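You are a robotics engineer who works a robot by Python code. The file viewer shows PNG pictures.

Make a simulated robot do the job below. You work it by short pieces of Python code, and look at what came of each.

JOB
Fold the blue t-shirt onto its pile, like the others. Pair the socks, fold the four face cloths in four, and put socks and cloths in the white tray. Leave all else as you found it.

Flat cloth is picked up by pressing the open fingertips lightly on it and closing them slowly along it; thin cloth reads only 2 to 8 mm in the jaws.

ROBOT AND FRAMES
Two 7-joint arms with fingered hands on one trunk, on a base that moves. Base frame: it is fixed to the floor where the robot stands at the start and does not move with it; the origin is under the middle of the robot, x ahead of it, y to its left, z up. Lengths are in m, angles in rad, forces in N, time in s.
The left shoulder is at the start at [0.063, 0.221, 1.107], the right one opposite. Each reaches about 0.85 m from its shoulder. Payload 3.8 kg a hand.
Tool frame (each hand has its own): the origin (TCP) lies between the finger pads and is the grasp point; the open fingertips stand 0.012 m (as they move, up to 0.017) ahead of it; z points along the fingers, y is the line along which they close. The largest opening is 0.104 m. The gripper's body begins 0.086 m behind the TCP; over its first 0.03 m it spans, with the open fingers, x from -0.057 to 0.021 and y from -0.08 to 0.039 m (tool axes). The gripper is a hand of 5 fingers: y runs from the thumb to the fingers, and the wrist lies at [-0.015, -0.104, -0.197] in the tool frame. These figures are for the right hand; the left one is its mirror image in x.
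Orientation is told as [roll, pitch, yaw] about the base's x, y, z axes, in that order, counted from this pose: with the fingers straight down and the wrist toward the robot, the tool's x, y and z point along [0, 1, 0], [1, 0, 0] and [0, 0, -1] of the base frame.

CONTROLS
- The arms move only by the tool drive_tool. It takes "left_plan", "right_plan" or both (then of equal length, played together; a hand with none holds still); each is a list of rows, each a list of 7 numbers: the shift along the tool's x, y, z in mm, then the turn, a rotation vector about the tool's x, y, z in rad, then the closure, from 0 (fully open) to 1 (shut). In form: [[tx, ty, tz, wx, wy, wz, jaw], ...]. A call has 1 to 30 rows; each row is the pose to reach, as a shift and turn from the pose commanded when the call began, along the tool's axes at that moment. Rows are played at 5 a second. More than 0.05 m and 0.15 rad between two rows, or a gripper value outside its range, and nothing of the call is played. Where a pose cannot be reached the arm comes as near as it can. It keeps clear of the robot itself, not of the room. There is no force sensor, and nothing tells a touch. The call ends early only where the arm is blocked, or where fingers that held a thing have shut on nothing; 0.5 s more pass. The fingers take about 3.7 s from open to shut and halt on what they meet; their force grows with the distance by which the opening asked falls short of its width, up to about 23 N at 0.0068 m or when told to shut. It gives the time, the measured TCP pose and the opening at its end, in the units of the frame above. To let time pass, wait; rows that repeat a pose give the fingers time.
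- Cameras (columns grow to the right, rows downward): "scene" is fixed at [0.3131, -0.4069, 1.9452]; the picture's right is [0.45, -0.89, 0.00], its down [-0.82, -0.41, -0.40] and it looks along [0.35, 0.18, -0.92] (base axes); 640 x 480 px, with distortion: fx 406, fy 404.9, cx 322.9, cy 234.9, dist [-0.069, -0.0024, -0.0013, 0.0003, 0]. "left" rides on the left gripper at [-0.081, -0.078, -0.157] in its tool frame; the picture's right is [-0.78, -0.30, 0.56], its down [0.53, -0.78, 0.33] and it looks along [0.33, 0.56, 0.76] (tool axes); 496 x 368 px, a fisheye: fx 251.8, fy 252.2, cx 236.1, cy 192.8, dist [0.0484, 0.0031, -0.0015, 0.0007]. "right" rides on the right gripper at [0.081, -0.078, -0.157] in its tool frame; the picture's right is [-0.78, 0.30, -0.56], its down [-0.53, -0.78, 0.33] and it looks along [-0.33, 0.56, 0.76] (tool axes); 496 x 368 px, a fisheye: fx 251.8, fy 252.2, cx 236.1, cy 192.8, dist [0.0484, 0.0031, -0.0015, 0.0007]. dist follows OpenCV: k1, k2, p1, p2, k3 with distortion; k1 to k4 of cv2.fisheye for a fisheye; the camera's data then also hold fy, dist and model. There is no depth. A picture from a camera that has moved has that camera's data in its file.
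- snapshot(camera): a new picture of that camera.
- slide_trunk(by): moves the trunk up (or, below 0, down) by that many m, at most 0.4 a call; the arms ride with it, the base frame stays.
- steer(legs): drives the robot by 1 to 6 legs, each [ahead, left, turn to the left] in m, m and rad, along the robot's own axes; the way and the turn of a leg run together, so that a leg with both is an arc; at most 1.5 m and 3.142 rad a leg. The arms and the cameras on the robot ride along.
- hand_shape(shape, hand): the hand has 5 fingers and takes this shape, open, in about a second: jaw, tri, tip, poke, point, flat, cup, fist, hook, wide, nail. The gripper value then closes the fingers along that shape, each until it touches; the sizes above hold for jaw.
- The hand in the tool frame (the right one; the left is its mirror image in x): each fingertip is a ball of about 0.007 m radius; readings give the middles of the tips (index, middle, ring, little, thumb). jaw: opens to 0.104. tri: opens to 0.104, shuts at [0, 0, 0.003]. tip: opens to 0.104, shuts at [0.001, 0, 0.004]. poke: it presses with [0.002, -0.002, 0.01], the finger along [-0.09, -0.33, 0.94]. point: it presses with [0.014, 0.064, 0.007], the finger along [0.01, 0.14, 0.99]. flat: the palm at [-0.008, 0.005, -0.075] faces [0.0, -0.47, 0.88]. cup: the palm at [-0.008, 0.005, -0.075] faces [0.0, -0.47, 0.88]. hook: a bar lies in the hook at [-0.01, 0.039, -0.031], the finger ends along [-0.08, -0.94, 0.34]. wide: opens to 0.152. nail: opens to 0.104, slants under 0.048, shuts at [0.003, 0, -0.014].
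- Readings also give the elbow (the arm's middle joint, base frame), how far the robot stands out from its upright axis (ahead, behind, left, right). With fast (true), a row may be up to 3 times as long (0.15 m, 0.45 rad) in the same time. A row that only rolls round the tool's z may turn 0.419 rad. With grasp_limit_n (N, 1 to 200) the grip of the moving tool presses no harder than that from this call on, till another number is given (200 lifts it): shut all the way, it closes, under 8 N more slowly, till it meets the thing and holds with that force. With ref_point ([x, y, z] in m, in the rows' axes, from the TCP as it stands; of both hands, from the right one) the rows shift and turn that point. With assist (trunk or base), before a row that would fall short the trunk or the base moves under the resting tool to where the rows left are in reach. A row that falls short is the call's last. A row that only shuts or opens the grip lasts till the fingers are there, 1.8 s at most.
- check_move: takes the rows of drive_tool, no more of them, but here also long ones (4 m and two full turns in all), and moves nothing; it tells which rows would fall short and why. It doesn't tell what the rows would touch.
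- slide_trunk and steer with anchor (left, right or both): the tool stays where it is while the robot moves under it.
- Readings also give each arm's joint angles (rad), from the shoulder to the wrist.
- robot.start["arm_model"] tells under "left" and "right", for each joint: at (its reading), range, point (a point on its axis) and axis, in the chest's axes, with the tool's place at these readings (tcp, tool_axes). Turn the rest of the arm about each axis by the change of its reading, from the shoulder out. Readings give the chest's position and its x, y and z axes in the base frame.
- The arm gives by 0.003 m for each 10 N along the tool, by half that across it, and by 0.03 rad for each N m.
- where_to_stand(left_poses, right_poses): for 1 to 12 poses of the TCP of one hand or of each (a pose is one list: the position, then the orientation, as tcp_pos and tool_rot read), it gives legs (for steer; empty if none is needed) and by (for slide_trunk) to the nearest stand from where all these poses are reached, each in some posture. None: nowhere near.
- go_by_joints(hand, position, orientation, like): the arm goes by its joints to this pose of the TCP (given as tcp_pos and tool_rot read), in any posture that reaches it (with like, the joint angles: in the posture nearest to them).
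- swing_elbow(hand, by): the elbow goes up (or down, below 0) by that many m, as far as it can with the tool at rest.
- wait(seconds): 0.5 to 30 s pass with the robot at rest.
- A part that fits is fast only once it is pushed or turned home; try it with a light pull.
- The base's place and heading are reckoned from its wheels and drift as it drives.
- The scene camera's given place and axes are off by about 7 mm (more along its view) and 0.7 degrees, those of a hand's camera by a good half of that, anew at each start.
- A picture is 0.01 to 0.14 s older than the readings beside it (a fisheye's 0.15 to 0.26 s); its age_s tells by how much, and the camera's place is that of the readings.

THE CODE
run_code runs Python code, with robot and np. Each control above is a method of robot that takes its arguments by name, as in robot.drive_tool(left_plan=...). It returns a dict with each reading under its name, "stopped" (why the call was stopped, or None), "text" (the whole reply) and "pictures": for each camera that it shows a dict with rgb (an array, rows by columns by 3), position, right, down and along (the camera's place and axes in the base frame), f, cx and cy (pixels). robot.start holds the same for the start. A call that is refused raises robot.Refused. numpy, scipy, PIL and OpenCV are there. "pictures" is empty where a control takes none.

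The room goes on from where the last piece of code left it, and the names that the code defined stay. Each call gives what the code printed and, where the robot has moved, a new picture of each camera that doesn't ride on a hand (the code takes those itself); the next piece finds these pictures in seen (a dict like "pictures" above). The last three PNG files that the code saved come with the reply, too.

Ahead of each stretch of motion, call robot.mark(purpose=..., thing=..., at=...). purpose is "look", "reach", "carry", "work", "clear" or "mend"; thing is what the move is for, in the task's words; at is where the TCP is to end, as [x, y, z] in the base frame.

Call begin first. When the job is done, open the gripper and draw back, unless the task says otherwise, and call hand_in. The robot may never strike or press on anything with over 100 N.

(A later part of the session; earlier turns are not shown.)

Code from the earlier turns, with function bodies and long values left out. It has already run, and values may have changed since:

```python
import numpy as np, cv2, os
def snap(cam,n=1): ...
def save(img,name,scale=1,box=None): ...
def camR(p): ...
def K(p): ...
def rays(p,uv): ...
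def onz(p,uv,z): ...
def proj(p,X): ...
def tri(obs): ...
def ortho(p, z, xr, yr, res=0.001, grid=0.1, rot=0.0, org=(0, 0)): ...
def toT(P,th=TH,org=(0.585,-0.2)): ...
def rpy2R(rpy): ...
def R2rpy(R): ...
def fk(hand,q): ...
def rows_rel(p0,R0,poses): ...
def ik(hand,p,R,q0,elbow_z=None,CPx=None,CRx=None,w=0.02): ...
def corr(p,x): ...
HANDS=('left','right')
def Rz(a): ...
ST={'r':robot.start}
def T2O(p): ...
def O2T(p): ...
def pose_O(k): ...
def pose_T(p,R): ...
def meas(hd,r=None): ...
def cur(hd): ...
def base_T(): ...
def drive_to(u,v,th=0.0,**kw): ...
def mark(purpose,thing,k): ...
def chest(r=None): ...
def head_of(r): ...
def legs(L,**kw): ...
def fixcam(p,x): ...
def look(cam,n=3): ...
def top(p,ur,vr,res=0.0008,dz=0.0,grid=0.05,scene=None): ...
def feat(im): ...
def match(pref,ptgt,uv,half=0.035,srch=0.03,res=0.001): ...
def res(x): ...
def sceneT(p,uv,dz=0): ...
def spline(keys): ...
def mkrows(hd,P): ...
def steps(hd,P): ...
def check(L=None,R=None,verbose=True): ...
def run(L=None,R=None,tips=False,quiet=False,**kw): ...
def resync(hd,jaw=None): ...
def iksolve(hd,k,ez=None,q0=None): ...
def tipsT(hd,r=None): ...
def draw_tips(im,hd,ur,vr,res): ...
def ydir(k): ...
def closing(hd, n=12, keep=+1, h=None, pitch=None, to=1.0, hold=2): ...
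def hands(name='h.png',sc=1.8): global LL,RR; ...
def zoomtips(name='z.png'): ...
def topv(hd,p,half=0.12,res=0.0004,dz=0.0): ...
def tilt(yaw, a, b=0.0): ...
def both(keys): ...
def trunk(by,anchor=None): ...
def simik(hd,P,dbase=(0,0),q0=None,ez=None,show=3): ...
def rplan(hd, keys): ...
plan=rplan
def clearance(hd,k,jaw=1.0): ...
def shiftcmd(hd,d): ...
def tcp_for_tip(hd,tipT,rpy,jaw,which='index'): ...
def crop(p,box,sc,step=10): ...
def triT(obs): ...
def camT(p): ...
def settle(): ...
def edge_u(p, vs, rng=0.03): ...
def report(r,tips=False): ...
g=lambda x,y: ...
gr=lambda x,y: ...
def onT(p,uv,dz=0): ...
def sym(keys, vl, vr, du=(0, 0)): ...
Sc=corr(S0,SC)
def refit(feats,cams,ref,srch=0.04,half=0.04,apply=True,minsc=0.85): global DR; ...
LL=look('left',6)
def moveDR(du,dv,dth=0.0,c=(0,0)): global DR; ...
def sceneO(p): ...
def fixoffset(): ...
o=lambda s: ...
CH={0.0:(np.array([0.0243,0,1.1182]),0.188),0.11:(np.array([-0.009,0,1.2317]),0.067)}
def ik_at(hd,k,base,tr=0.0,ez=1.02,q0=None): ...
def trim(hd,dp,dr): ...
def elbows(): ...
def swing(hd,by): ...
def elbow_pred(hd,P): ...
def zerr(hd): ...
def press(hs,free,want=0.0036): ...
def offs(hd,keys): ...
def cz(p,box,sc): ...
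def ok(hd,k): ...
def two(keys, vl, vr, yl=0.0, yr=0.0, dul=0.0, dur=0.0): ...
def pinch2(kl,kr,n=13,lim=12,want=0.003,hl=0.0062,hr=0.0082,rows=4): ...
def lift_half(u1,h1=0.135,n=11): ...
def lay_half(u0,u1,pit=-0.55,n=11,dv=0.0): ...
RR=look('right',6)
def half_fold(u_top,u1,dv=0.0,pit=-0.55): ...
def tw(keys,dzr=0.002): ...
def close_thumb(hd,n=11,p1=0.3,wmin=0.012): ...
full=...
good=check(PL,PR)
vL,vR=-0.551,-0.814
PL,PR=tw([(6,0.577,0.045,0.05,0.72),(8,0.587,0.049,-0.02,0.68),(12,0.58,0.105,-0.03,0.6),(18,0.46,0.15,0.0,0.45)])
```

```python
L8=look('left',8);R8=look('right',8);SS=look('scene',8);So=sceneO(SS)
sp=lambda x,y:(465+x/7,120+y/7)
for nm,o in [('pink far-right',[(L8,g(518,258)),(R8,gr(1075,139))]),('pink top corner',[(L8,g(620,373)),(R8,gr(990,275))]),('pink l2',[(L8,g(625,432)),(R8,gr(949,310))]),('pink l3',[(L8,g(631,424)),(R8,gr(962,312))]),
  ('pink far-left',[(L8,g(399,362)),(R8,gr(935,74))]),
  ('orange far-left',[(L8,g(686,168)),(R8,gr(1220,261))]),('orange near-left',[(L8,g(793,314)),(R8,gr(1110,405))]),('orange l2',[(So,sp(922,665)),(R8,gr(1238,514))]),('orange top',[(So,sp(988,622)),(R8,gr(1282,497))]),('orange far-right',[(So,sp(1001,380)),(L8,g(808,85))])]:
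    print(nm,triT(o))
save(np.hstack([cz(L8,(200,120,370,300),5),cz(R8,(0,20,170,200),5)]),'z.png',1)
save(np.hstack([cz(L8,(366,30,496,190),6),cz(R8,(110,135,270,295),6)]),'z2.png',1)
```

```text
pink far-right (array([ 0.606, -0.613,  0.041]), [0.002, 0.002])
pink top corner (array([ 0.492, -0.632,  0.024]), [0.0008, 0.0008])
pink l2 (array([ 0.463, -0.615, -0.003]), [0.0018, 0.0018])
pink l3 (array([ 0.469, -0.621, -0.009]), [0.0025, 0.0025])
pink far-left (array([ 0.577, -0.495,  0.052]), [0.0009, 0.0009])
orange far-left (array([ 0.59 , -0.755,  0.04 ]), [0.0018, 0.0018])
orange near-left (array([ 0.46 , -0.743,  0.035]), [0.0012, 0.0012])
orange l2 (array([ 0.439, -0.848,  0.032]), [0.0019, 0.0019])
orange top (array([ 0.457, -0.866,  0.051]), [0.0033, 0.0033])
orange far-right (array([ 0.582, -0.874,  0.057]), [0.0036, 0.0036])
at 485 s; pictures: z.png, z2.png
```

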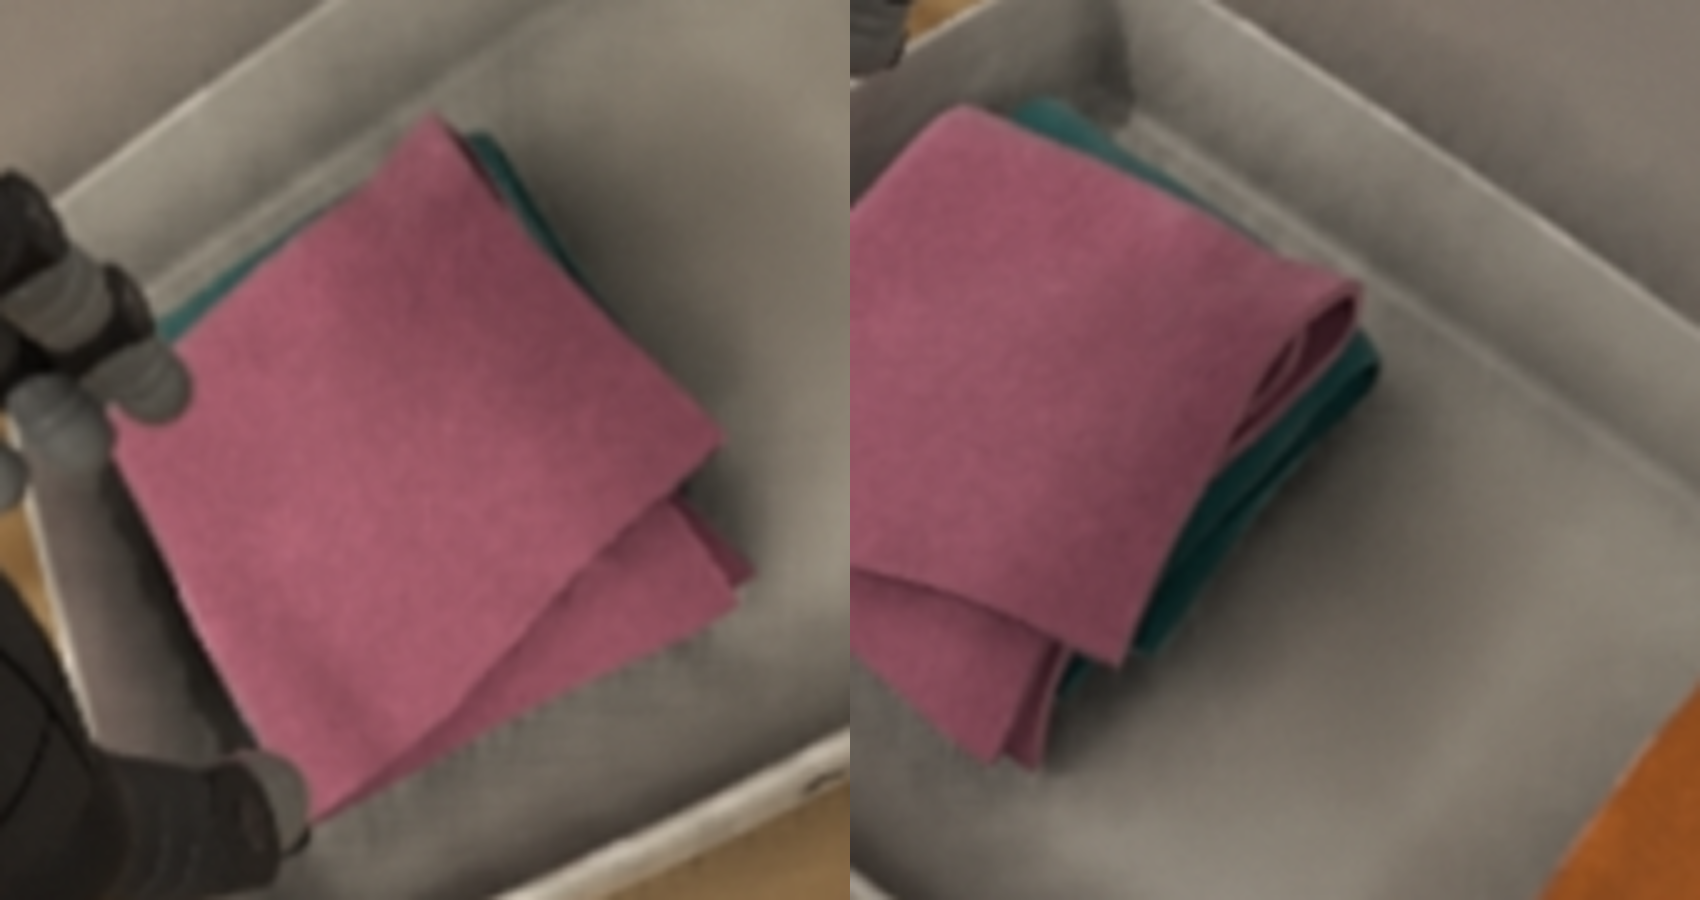

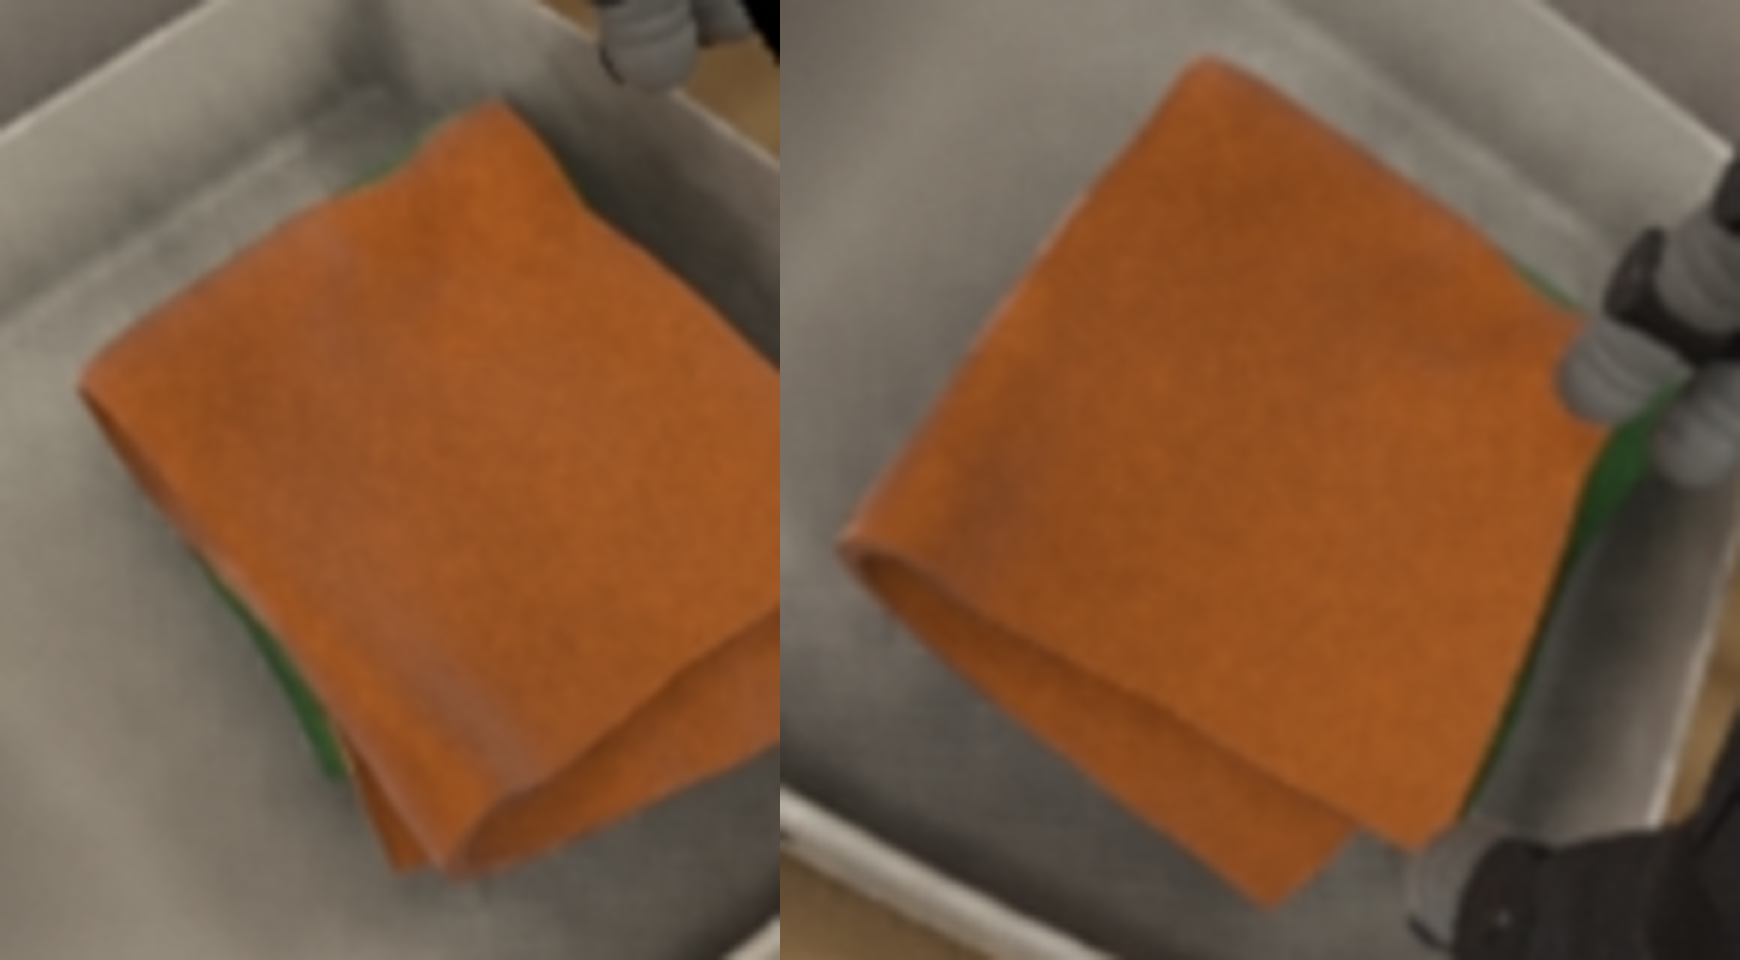

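```python
for t in (0.04,0.05,0.06,0.07):
    f=t/0.11; CH[t]=(CH[0.0][0]*(1-f)+CH[0.11][0]*f,CH[0.0][1]*(1-f)+CH[0.11][1]*f)
b=list(base_T()); q0=np.array(ST['r']['left_joint angles'])
for t in (0.04,0.06):
    for k in ([0.183,-0.466,0.012,0,0,-0.37,1],[0.21,-0.48,0.1,0,0.1,-0.37,1],[0.26,-0.5,0.2,0,0,-0.4,1],[0.63,-0.687,0.19]+tilt(-0.42,0.55)+[1],[0.55,-0.687,0.1]+tilt(-0.42,0.4)+[1],[0.465,-0.687,0.03]+tilt(-0.42,0.15)+[1]):
        print(t,np.round(k[:3],3),ik_at('left',k,b,t,1.08,q0))
save(top(Sc,(0.02,0.38),(-0.55,-0.29),0.0005,0.005,0.02),'t.png',1)
```

```text
0.04 [ 0.183 -0.466  0.012] (array([-0.25,  1.36, -0.1 ,  2.46,  0.66, -0.89,  0.69]), np.float64(0.0), np.float64(0.0), array([-0.13, -0.18,  0.27]))
0.04 [ 0.21 -0.48  0.1 ] (array([ 0.57,  1.31, -0.51,  2.43,  1.05, -1.24,  0.62]), np.float64(0.0), np.float64(0.0), array([-0.07, -0.19,  0.27]))
0.04 [ 0.26 -0.5   0.2 ] (array([ 1.  ,  1.15, -0.61,  2.3 ,  1.2 , -1.42,  0.56]), np.float64(0.0), np.float64(0.0), array([-0.02, -0.2 ,  0.27]))
0.04 [ 0.63  -0.687  0.19 ] (array([ 1.39, -0.08, -0.67,  0.63,  0.34, -0.62,  0.07]), np.float64(0.0), np.float64(0.0), array([ 0.15, -0.5 ,  0.27]))
0.04 [ 0.55  -0.687  0.1  ] (array([ 1.46,  0.28, -1.43,  1.12,  0.59, -0.7 ,  0.71]), np.float64(0.0), np.float64(0.0), array([ 0.15, -0.41,  0.27]))
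0.04 [ 0.465 -0.687  0.03 ] (array([ 1.47,  0.38, -1.59,  1.33,  0.78, -0.81,  0.81]), np.float64(0.0), np.float64(0.0), array([ 0.14, -0.38,  0.27]))
0.06 [ 0.183 -0.466  0.012] (array([-0.17,  1.29, -0.24,  2.4 ,  0.61, -0.88,  0.65]), np.float64(0.0), np.float64(0.0), array([-0.14, -0.19,  0.27]))
0.06 [ 0.21 -0.48  0.1 ] (array([ 0.45,  1.25, -0.47,  2.4 ,  0.97, -1.24,  0.59]), np.float64(0.0), np.float64(0.0), array([-0.08, -0.19,  0.27]))
0.06 [ 0.26 -0.5   0.2 ] (array([ 0.85,  1.1 , -0.55,  2.29,  1.12, -1.42,  0.53]), np.float64(0.0), np.float64(0.0), array([-0.02, -0.21,  0.27]))
0.06 [ 0.63  -0.687  0.19 ] (array([ 1.32, -0.26, -0.11,  0.53, -0.  , -0.57, -0.22]), np.float64(0.0), np.float64(0.002), array([ 0.13, -0.54,  0.29]))
0.06 [ 0.55  -0.687  0.1  ] (array([ 1.35,  0.24, -1.34,  1.04,  0.53, -0.68,  0.64]), np.float64(0.0), np.float64(0.0), array([ 0.14, -0.42,  0.27]))
0.06 [ 0.465 -0.687  0.03 ] (array([ 1.36,  0.35, -1.52,  1.27,  0.73, -0.8 ,  0.75]), np.float64(0.0), np.float64(0.0), array([ 0.13, -0.39,  0.27]))
at 485 s; pictures: t.png
```

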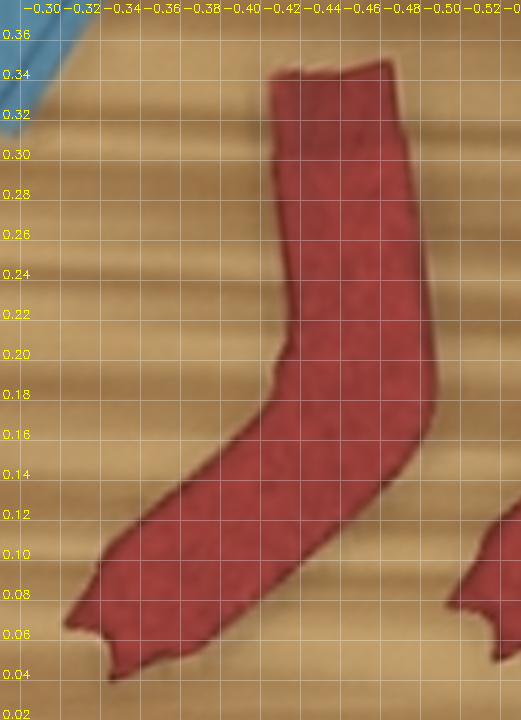

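```python
mark('reach','pair of socks',[0.18,-0.466,0.015])
trunk(0.045)
for h in HANDS: print(h,cur(h).round(3),meas(h).round(3))
kS=[0.184,-0.466,0.042,0,0.008,-0.37,0.38]
PL=plan('left',[(6,[0.31,-0.5,0.13]+tilt(-0.25,0.0)+[0.4]),(11,[0.215,-0.472,0.07,0,0.02,-0.37,0.38]),(14,kS)])
PR=plan('right',[(14,[0.33,-0.86,0.21]+tilt(0.7,0.15)+[0.3])])
k=np.array(kS); k[2]=0.01; k[0]=0.178
if check(np.vstack([PL,k]),np.vstack([PR,PR[-1]])):
    print(elbow_pred('left',PL),elbow_pred('right',PR))
    run(PL,PR); hands()
    save(topv('left',LL,0.2,0.0005,0.008),'t.png',1)
```

```text
t 486.2 stopped None base [-0.184 -0.686  0.005]
  left meas [ 0.464 -0.553  0.193 -0.005 -0.007 -0.001] err mm [ 4.4 -1.9  0.3] rot [-0.005 -0.007 -0.001] w 0.0557 elbow z 1.1 q [ 1.4   0.55 -1.03  1.46  0.81 -1.42  0.74]
  right meas [ 0.464 -0.817  0.197  0.    -0.005  0.001] err mm [ 2.9 -2.4  1.3] rot [ 0.    -0.005  0.001] w 0.0566 elbow z 1.11 q [ 1.47  0.57 -1.13  1.45  0.87 -1.39  0.78]
[0.581, -0.881, 1.169] [0.9469, 0.295, -0.1282] [-0.236, 0.22]
left [ 0.459 -0.551  0.193  0.     0.     0.     0.45 ] [ 0.464 -0.553  0.193 -0.005 -0.007 -0.001]
right [ 0.461 -0.815  0.196  0.     0.     0.     0.45 ] [ 0.464 -0.817  0.197  0.    -0.005  0.001]
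every row is in reach [(np.float64(0.037), 0.056), (np.float64(0.015), 0.076)]
(array([ 0.05, -0.25,  0.27]), array([-0.11, -0.17,  0.34])) (array([ 0.07, -1.11,  0.3 ]), array([ 0.  , -1.16,  0.31]))
t 489.5 stopped None base [-0.184 -0.686  0.005]
  left meas [ 0.188 -0.469  0.042  0.003 -0.002 -0.367] err mm [ 4.1 -3.2  0.1] rot [-0.001 -0.01   0.003] w 0.0638 elbow z 1.14 q [ 0.75  1.53 -1.07  2.46  0.71 -0.82  0.84]
  right meas [ 0.331 -0.862  0.212 -0.1   -0.117  0.706] err mm [ 1.1 -1.8  2. ] rot [-0.001 -0.004 -0.   ] w 0.0728 elbow z 1.11 q [ 1.26  1.13 -0.95  2.05  1.3  -1.11  0.15]
at 489 s; pictures: scene, h.png, t.png
```

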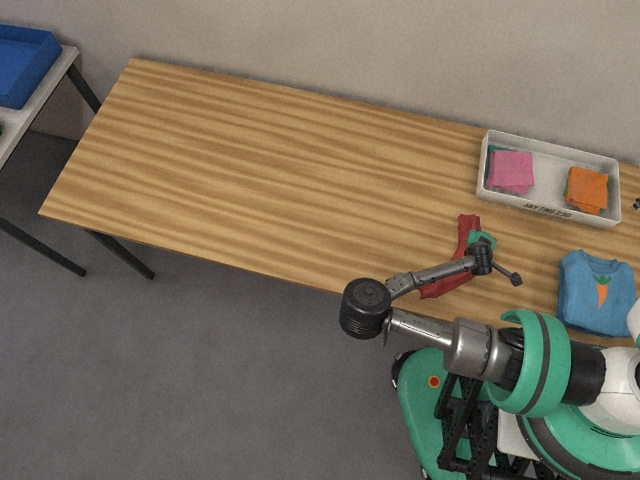

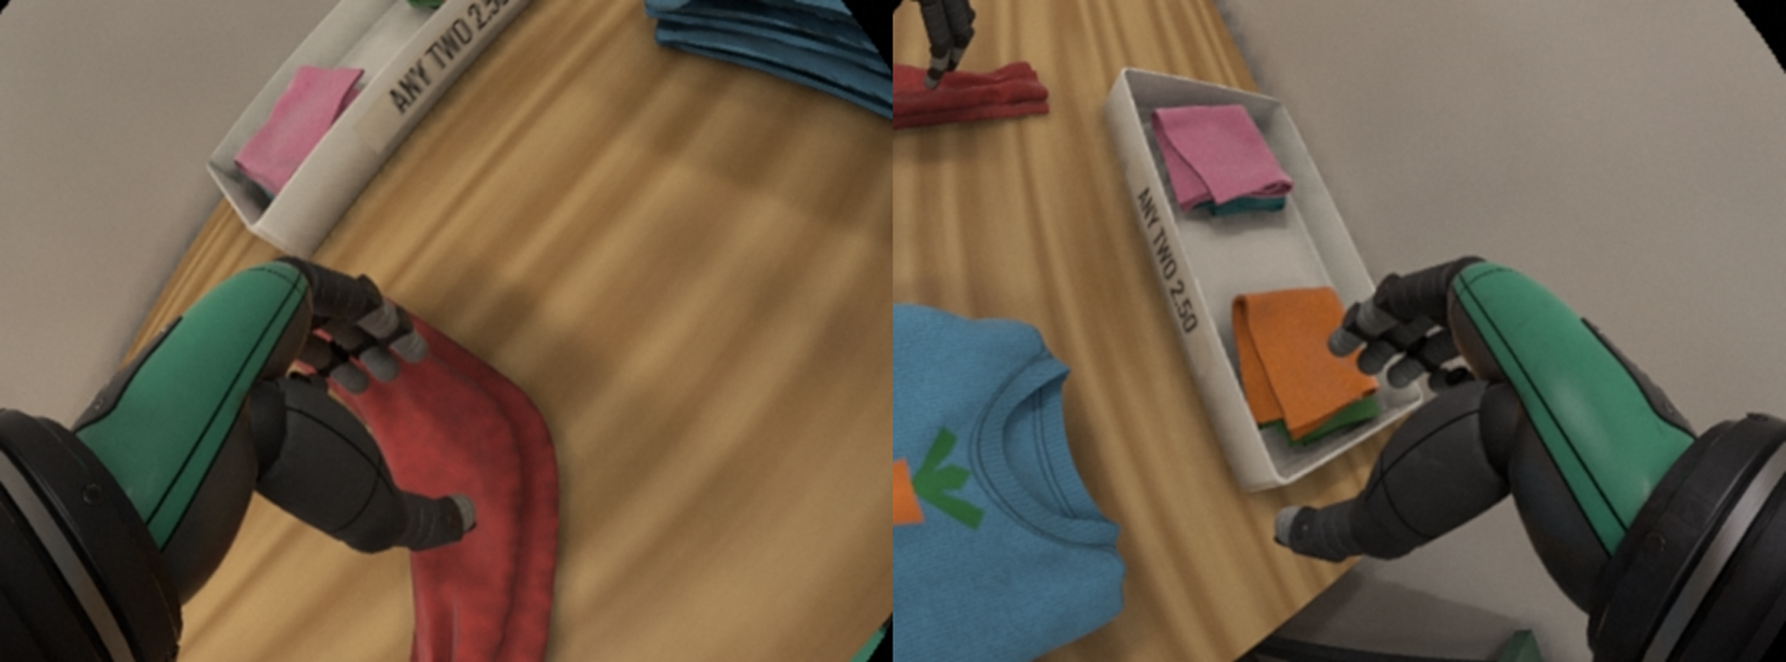

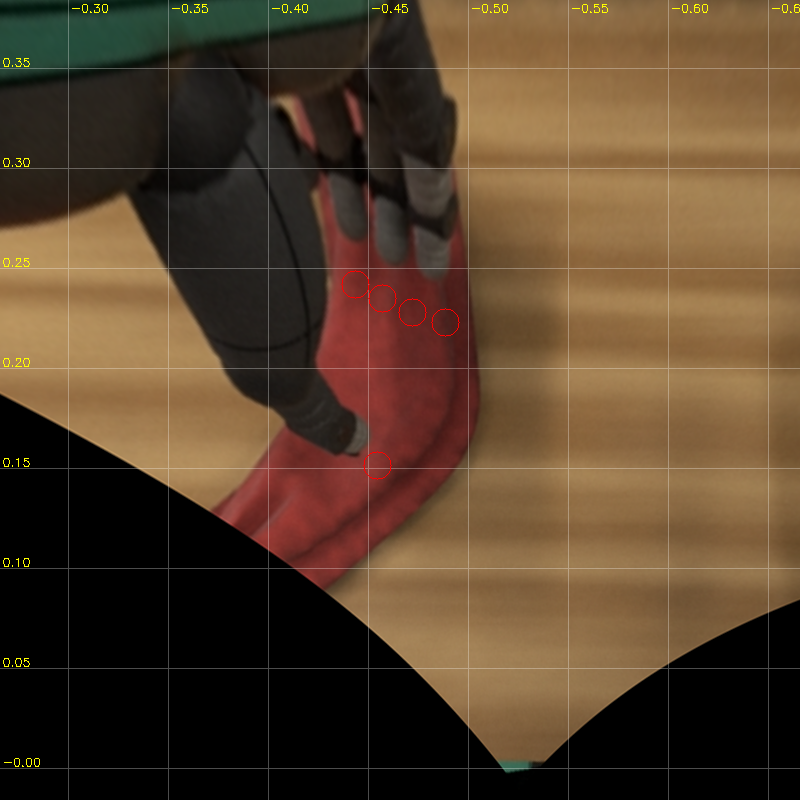

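```python
free={'left':zerr('left')}
k=cur('left'); k[:3]=[0.179,-0.458,0.0125]; k[4]=0.012; k1=k.copy(); k1[2]=0.028
PL=plan('left',[(3,k1),(7,k)])
if check(PL,None):
    run(PL,None,quiet=True)
    print(meas('left'),zerr('left'))
    press(['left'],free,0.0045)
    run(closing('left',17,0),None,tips=True,grasp_limit_n=16)
    hands(); SS=look('scene',5); save(cz(SS,(400,200,520,310),8),'z.png',1)
```

```text
every row is in reach [(np.float64(0.007), 0.002)]
[ 0.184 -0.461  0.012 -0.004  0.007 -0.367] -0.00029943892896844293
pressed {'left': (np.float64(0.0086), np.float64(0.0038))}
t 499.3 stopped None base [-0.184 -0.686  0.005]
  left meas [ 0.185 -0.461  0.008 -0.002 -0.002 -0.369] err mm [ 6.2 -2.9  3.4] rot [-0.007 -0.012  0.001] w 0.0113 elbow z 1.13 q [ 0.69  1.52 -1.12  2.4   0.59 -0.74  0.88]
    tips [[-0.006, 0.0133, 0.0035], [0.0101, 0.0134, 0.003], [0.0277, 0.0093, 0.0007], [0.0429, 0.0111, -0.0117], [-0.0009, -0.0069, 0.001]]
  right meas [ 0.331 -0.862  0.212 -0.1   -0.117  0.705] err mm [ 0.9 -2.1  2.1] rot [-0.001 -0.004 -0.001] w 0.0728 elbow z 1.11 q [ 1.27  1.13 -0.96  2.05  1.3  -1.11  0.15]
    tips [[0.0059, 0.0429, 0.0042], [-0.0109, 0.043, 0.0038], [-0.0287, 0.0447, 0.0], [-0.0427, 0.0457, -0.0126], [0.0001, -0.044, 0.0031]]
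at 500 s; pictures: scene, h.png, z.png
```

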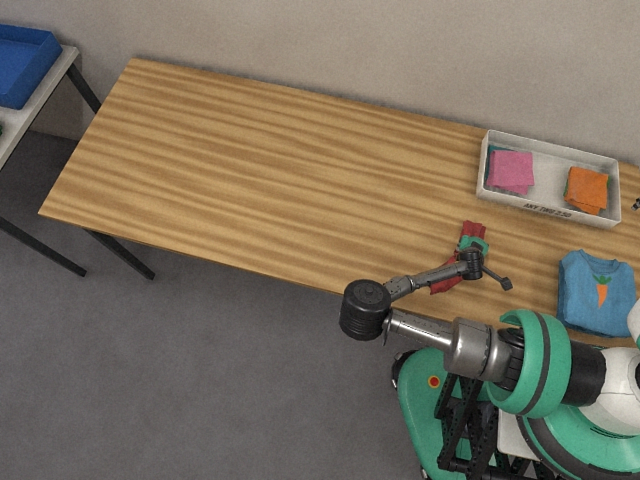

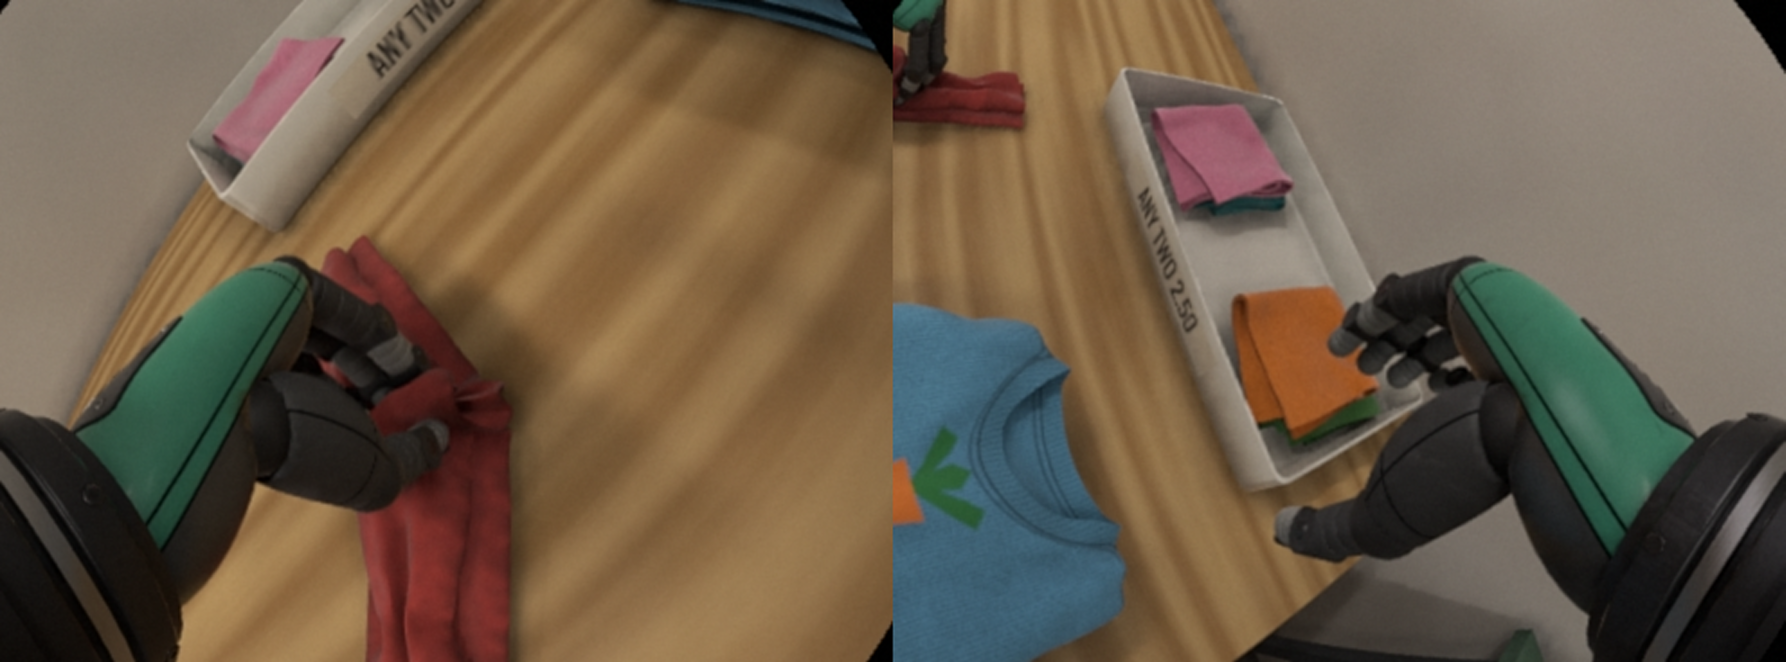

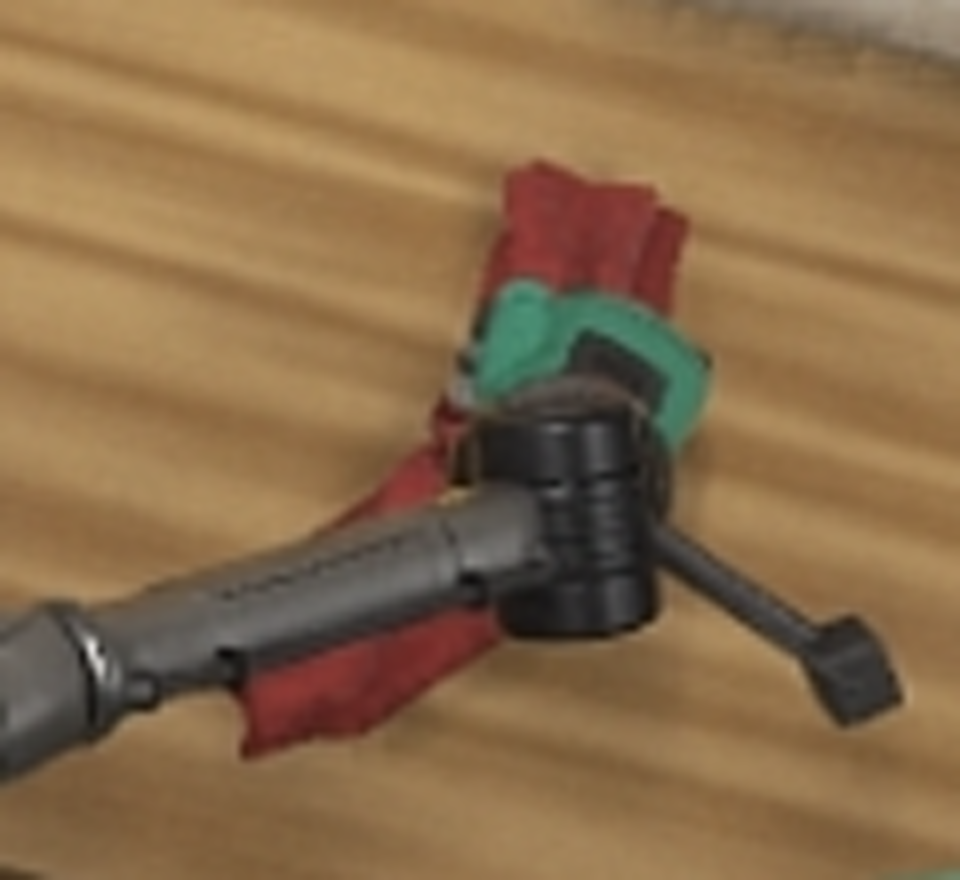

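```python
k=cur('left'); a=k.copy(); a[2]+=0.008
PL=plan('left',[(2,a),(7,[0.212,-0.465,0.09,0,0.03,-0.37,1]),(13,[0.27,-0.5,0.2]+tilt(-0.4,0.05)+[1]),(20,[0.40,-0.63,0.25]+tilt(-0.42,0.25,-0.08)+[1])])
PR=plan('right',[(7,cur('right')),(20,[0.33,-0.93,0.21]+tilt(0.8,0.2)+[0.3])])
if check(PL,PR):
    print(elbow_pred('left',PL),elbow_pred('right',PR))
    mark('carry','pair of socks',[0.47,-0.686,0.03])
    run(PL,PR); hands(); SS=look('scene',5); save(cz(SS,(465,120,640,250),7),'z.png',1)
```

```text
every row is in reach [(np.float64(0.037), 0.041), (np.float64(0.008), 0.013)]
(array([ 0.08, -0.29,  0.28]), array([ 0.1 , -0.31,  0.28])) (array([ 0.  , -1.16,  0.3 ]), array([-0.04, -1.18,  0.32]))
t 504.1 stopped None base [-0.184 -0.686  0.005]
  left meas [ 0.403 -0.632  0.252  0.033 -0.267 -0.413] err mm [ 3.4 -2.5  1.8] rot [ 0.001 -0.007  0.002] w 0.0108 elbow z 1.09 q [ 1.36  0.64 -0.99  1.85  0.82 -1.27  0.63]
  right meas [ 0.331 -0.932  0.213 -0.146 -0.143  0.807] err mm [ 1.4 -2.2  2.7] rot [ 0.002 -0.004 -0.004] w 0.0729 elbow z 1.13 q [ 1.18  1.31 -0.89  2.    1.54 -0.99 -0.21]
at 505 s; pictures: scene, h.png, z.png
```

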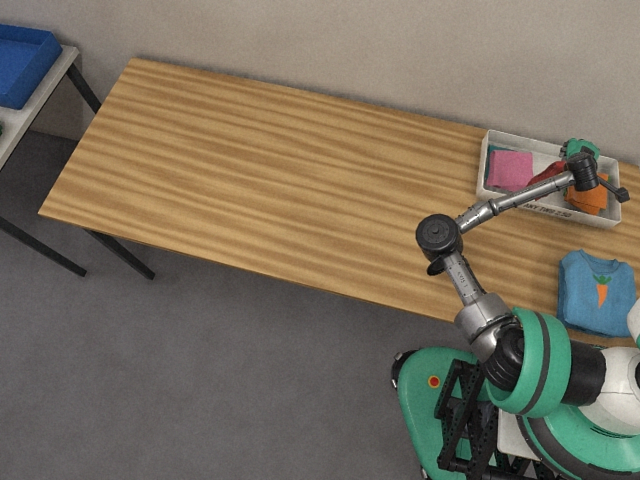

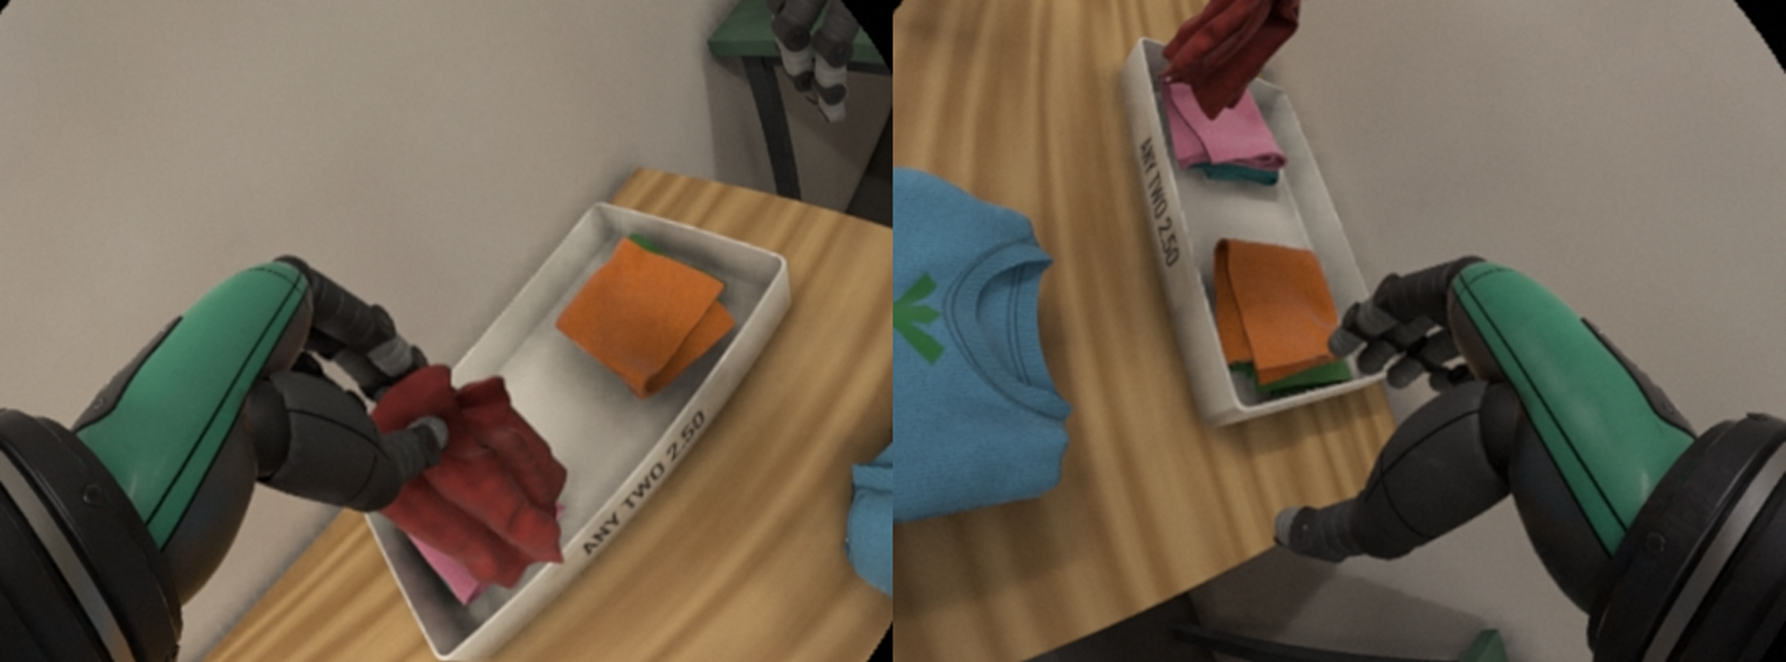

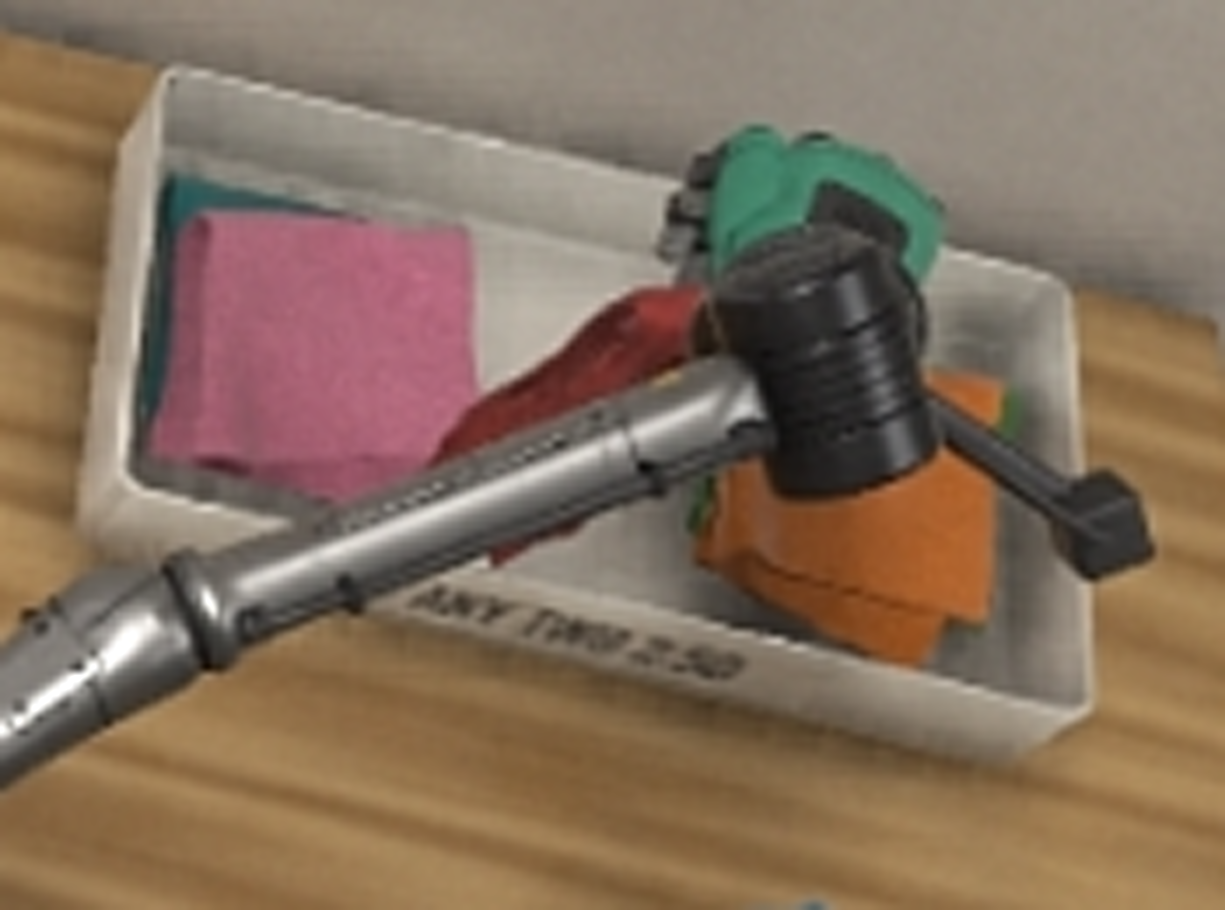

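```python
L8=look('left',6);R8=look('right',6);So=sceneO(look('scene',6))
print('toe',triT([(L8,g(561,562)),(So,sp(493,563))]),triT([(L8,g(561,562)),(R8,gr(1160,74))]))
print('toe2',triT([(L8,g(511,587)),(R8,gr(1163,52))]))
print('cuff',triT([(L8,g(566,472)),(R8,gr(1213,119))]))
save(np.hstack([cz(L8,(190,190,340,340),6),cz(R8,(115,0,265,150),6)]),'z.png',1)
```

```text
toe (array([ 0.38 , -0.61 ,  0.115]), [0.0002, 0.0002]) (array([ 0.382, -0.611,  0.117]), [0.0027, 0.0027])
toe2 (array([ 0.393, -0.575,  0.117]), [0.0016, 0.0016])
cuff (array([ 0.425, -0.654,  0.117]), [0.0045, 0.0045])
at 505 s; pictures: z.png
```

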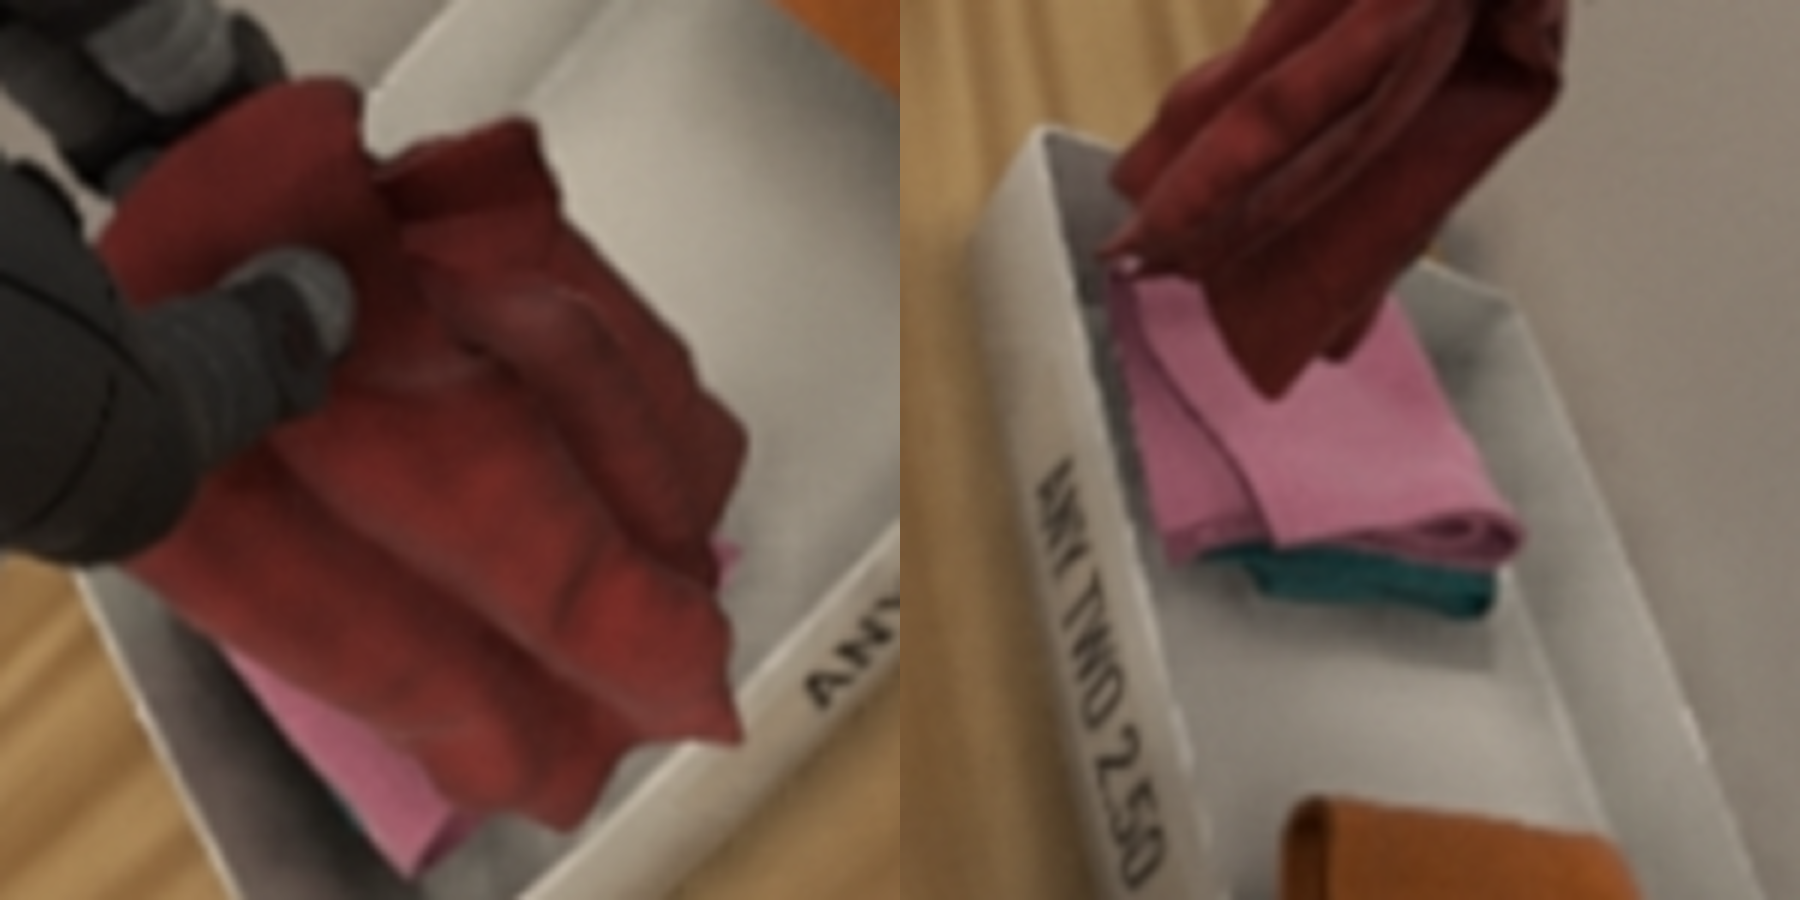

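```python
keys=[(5,[0.52,-0.69,0.24]+tilt(-0.38,0.42,-0.08)+[1]),(10,[0.61,-0.706,0.195]+tilt(-0.35,0.58,-0.08)+[1]),(14,[0.605,-0.706,0.143]+tilt(-0.35,0.58,-0.05)+[1]),(18,[0.555,-0.703,0.11]+tilt(-0.37,0.52,-0.03)+[1]),(22,[0.508,-0.696,0.066]+tilt(-0.38,0.38)+[1]),(26,[0.473,-0.69,0.026]+tilt(-0.38,0.2)+[1])]
P=plan('left',keys); good=check(P,None); print(elbow_pred('left',P))
def handpts(hd,k):
    p,R=np.array(k[:3]),rpy2R(k[3:6]); sx=1 if hd=='right' else -1; w=0.052*(1-k[6])
    pts=[(0.006,0.007+w,0.004,0.007),(0,-0.008-w,0.003,0.008),(-0.028,0.008+w,0,0.007),(-0.043,0.01+w,-0.012,0.007),(0.012,0.025+w*.7,-0.015,0.009),(0.012,0.035+w*.3,-0.045,0.012),(-0.045,0.035+w*.3,-0.045,0.012),(0.005,-0.025-w*.6,-0.04,0.014),(0.0,-0.05,-0.086,0.028),(0.0,0.015,-0.086,0.024),(-0.035,0.015,-0.086,0.024),(0.081,-0.078,-0.157,0.025),(-0.015,-0.104,-0.197,0.055)]
    return np.array([np.r_[p+R@np.array([sx*x,y,z]),r] for x,y,z,r in pts])
def rimgap(hd,P):
    m=[]
    for k in P:
        q=handpts(hd,k); m.append([(np.hypot(q[:,0]-0.414,np.maximum(q[:,2]-0.062,0))-q[:,3]).min(),(0.70-q[:,0]-q[:,3]).min()])
    return np.array(m).min(0).round(3)
print('gap to near rim, wall',rimgap('left',P))
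if good:
    run(plan('left',keys[:4]),None); hands(); SS=look('scene',5); save(cz(SS,(465,120,640,250),7),'z.png',1)
```

```text
every row is in reach [(np.float64(0.035), 0.059)]
(array([ 0.11, -0.4 ,  0.21]), array([ 0.11, -0.4 ,  0.21]))
gap to near rim, wall [0.011 0.062]
t 509.2 stopped None base [-0.184 -0.686  0.005]
  left meas [ 0.559 -0.706  0.114  0.171 -0.508 -0.404] err mm [ 4.2 -2.6  3.7] rot [-0.007 -0.012  0.   ] w 0.0106 elbow z 1.04 q [ 1.24  0.18 -1.15  1.07  0.21 -0.68  0.75]
  right meas [ 0.332 -0.932  0.212 -0.145 -0.141  0.807] err mm [ 1.5 -2.2  2.4] rot [ 0.001 -0.002 -0.003] w 0.0729 elbow z 1.13 q [ 1.18  1.31 -0.89  1.99  1.54 -0.99 -0.22]
at 509 s; pictures: scene, h.png, z.png
```

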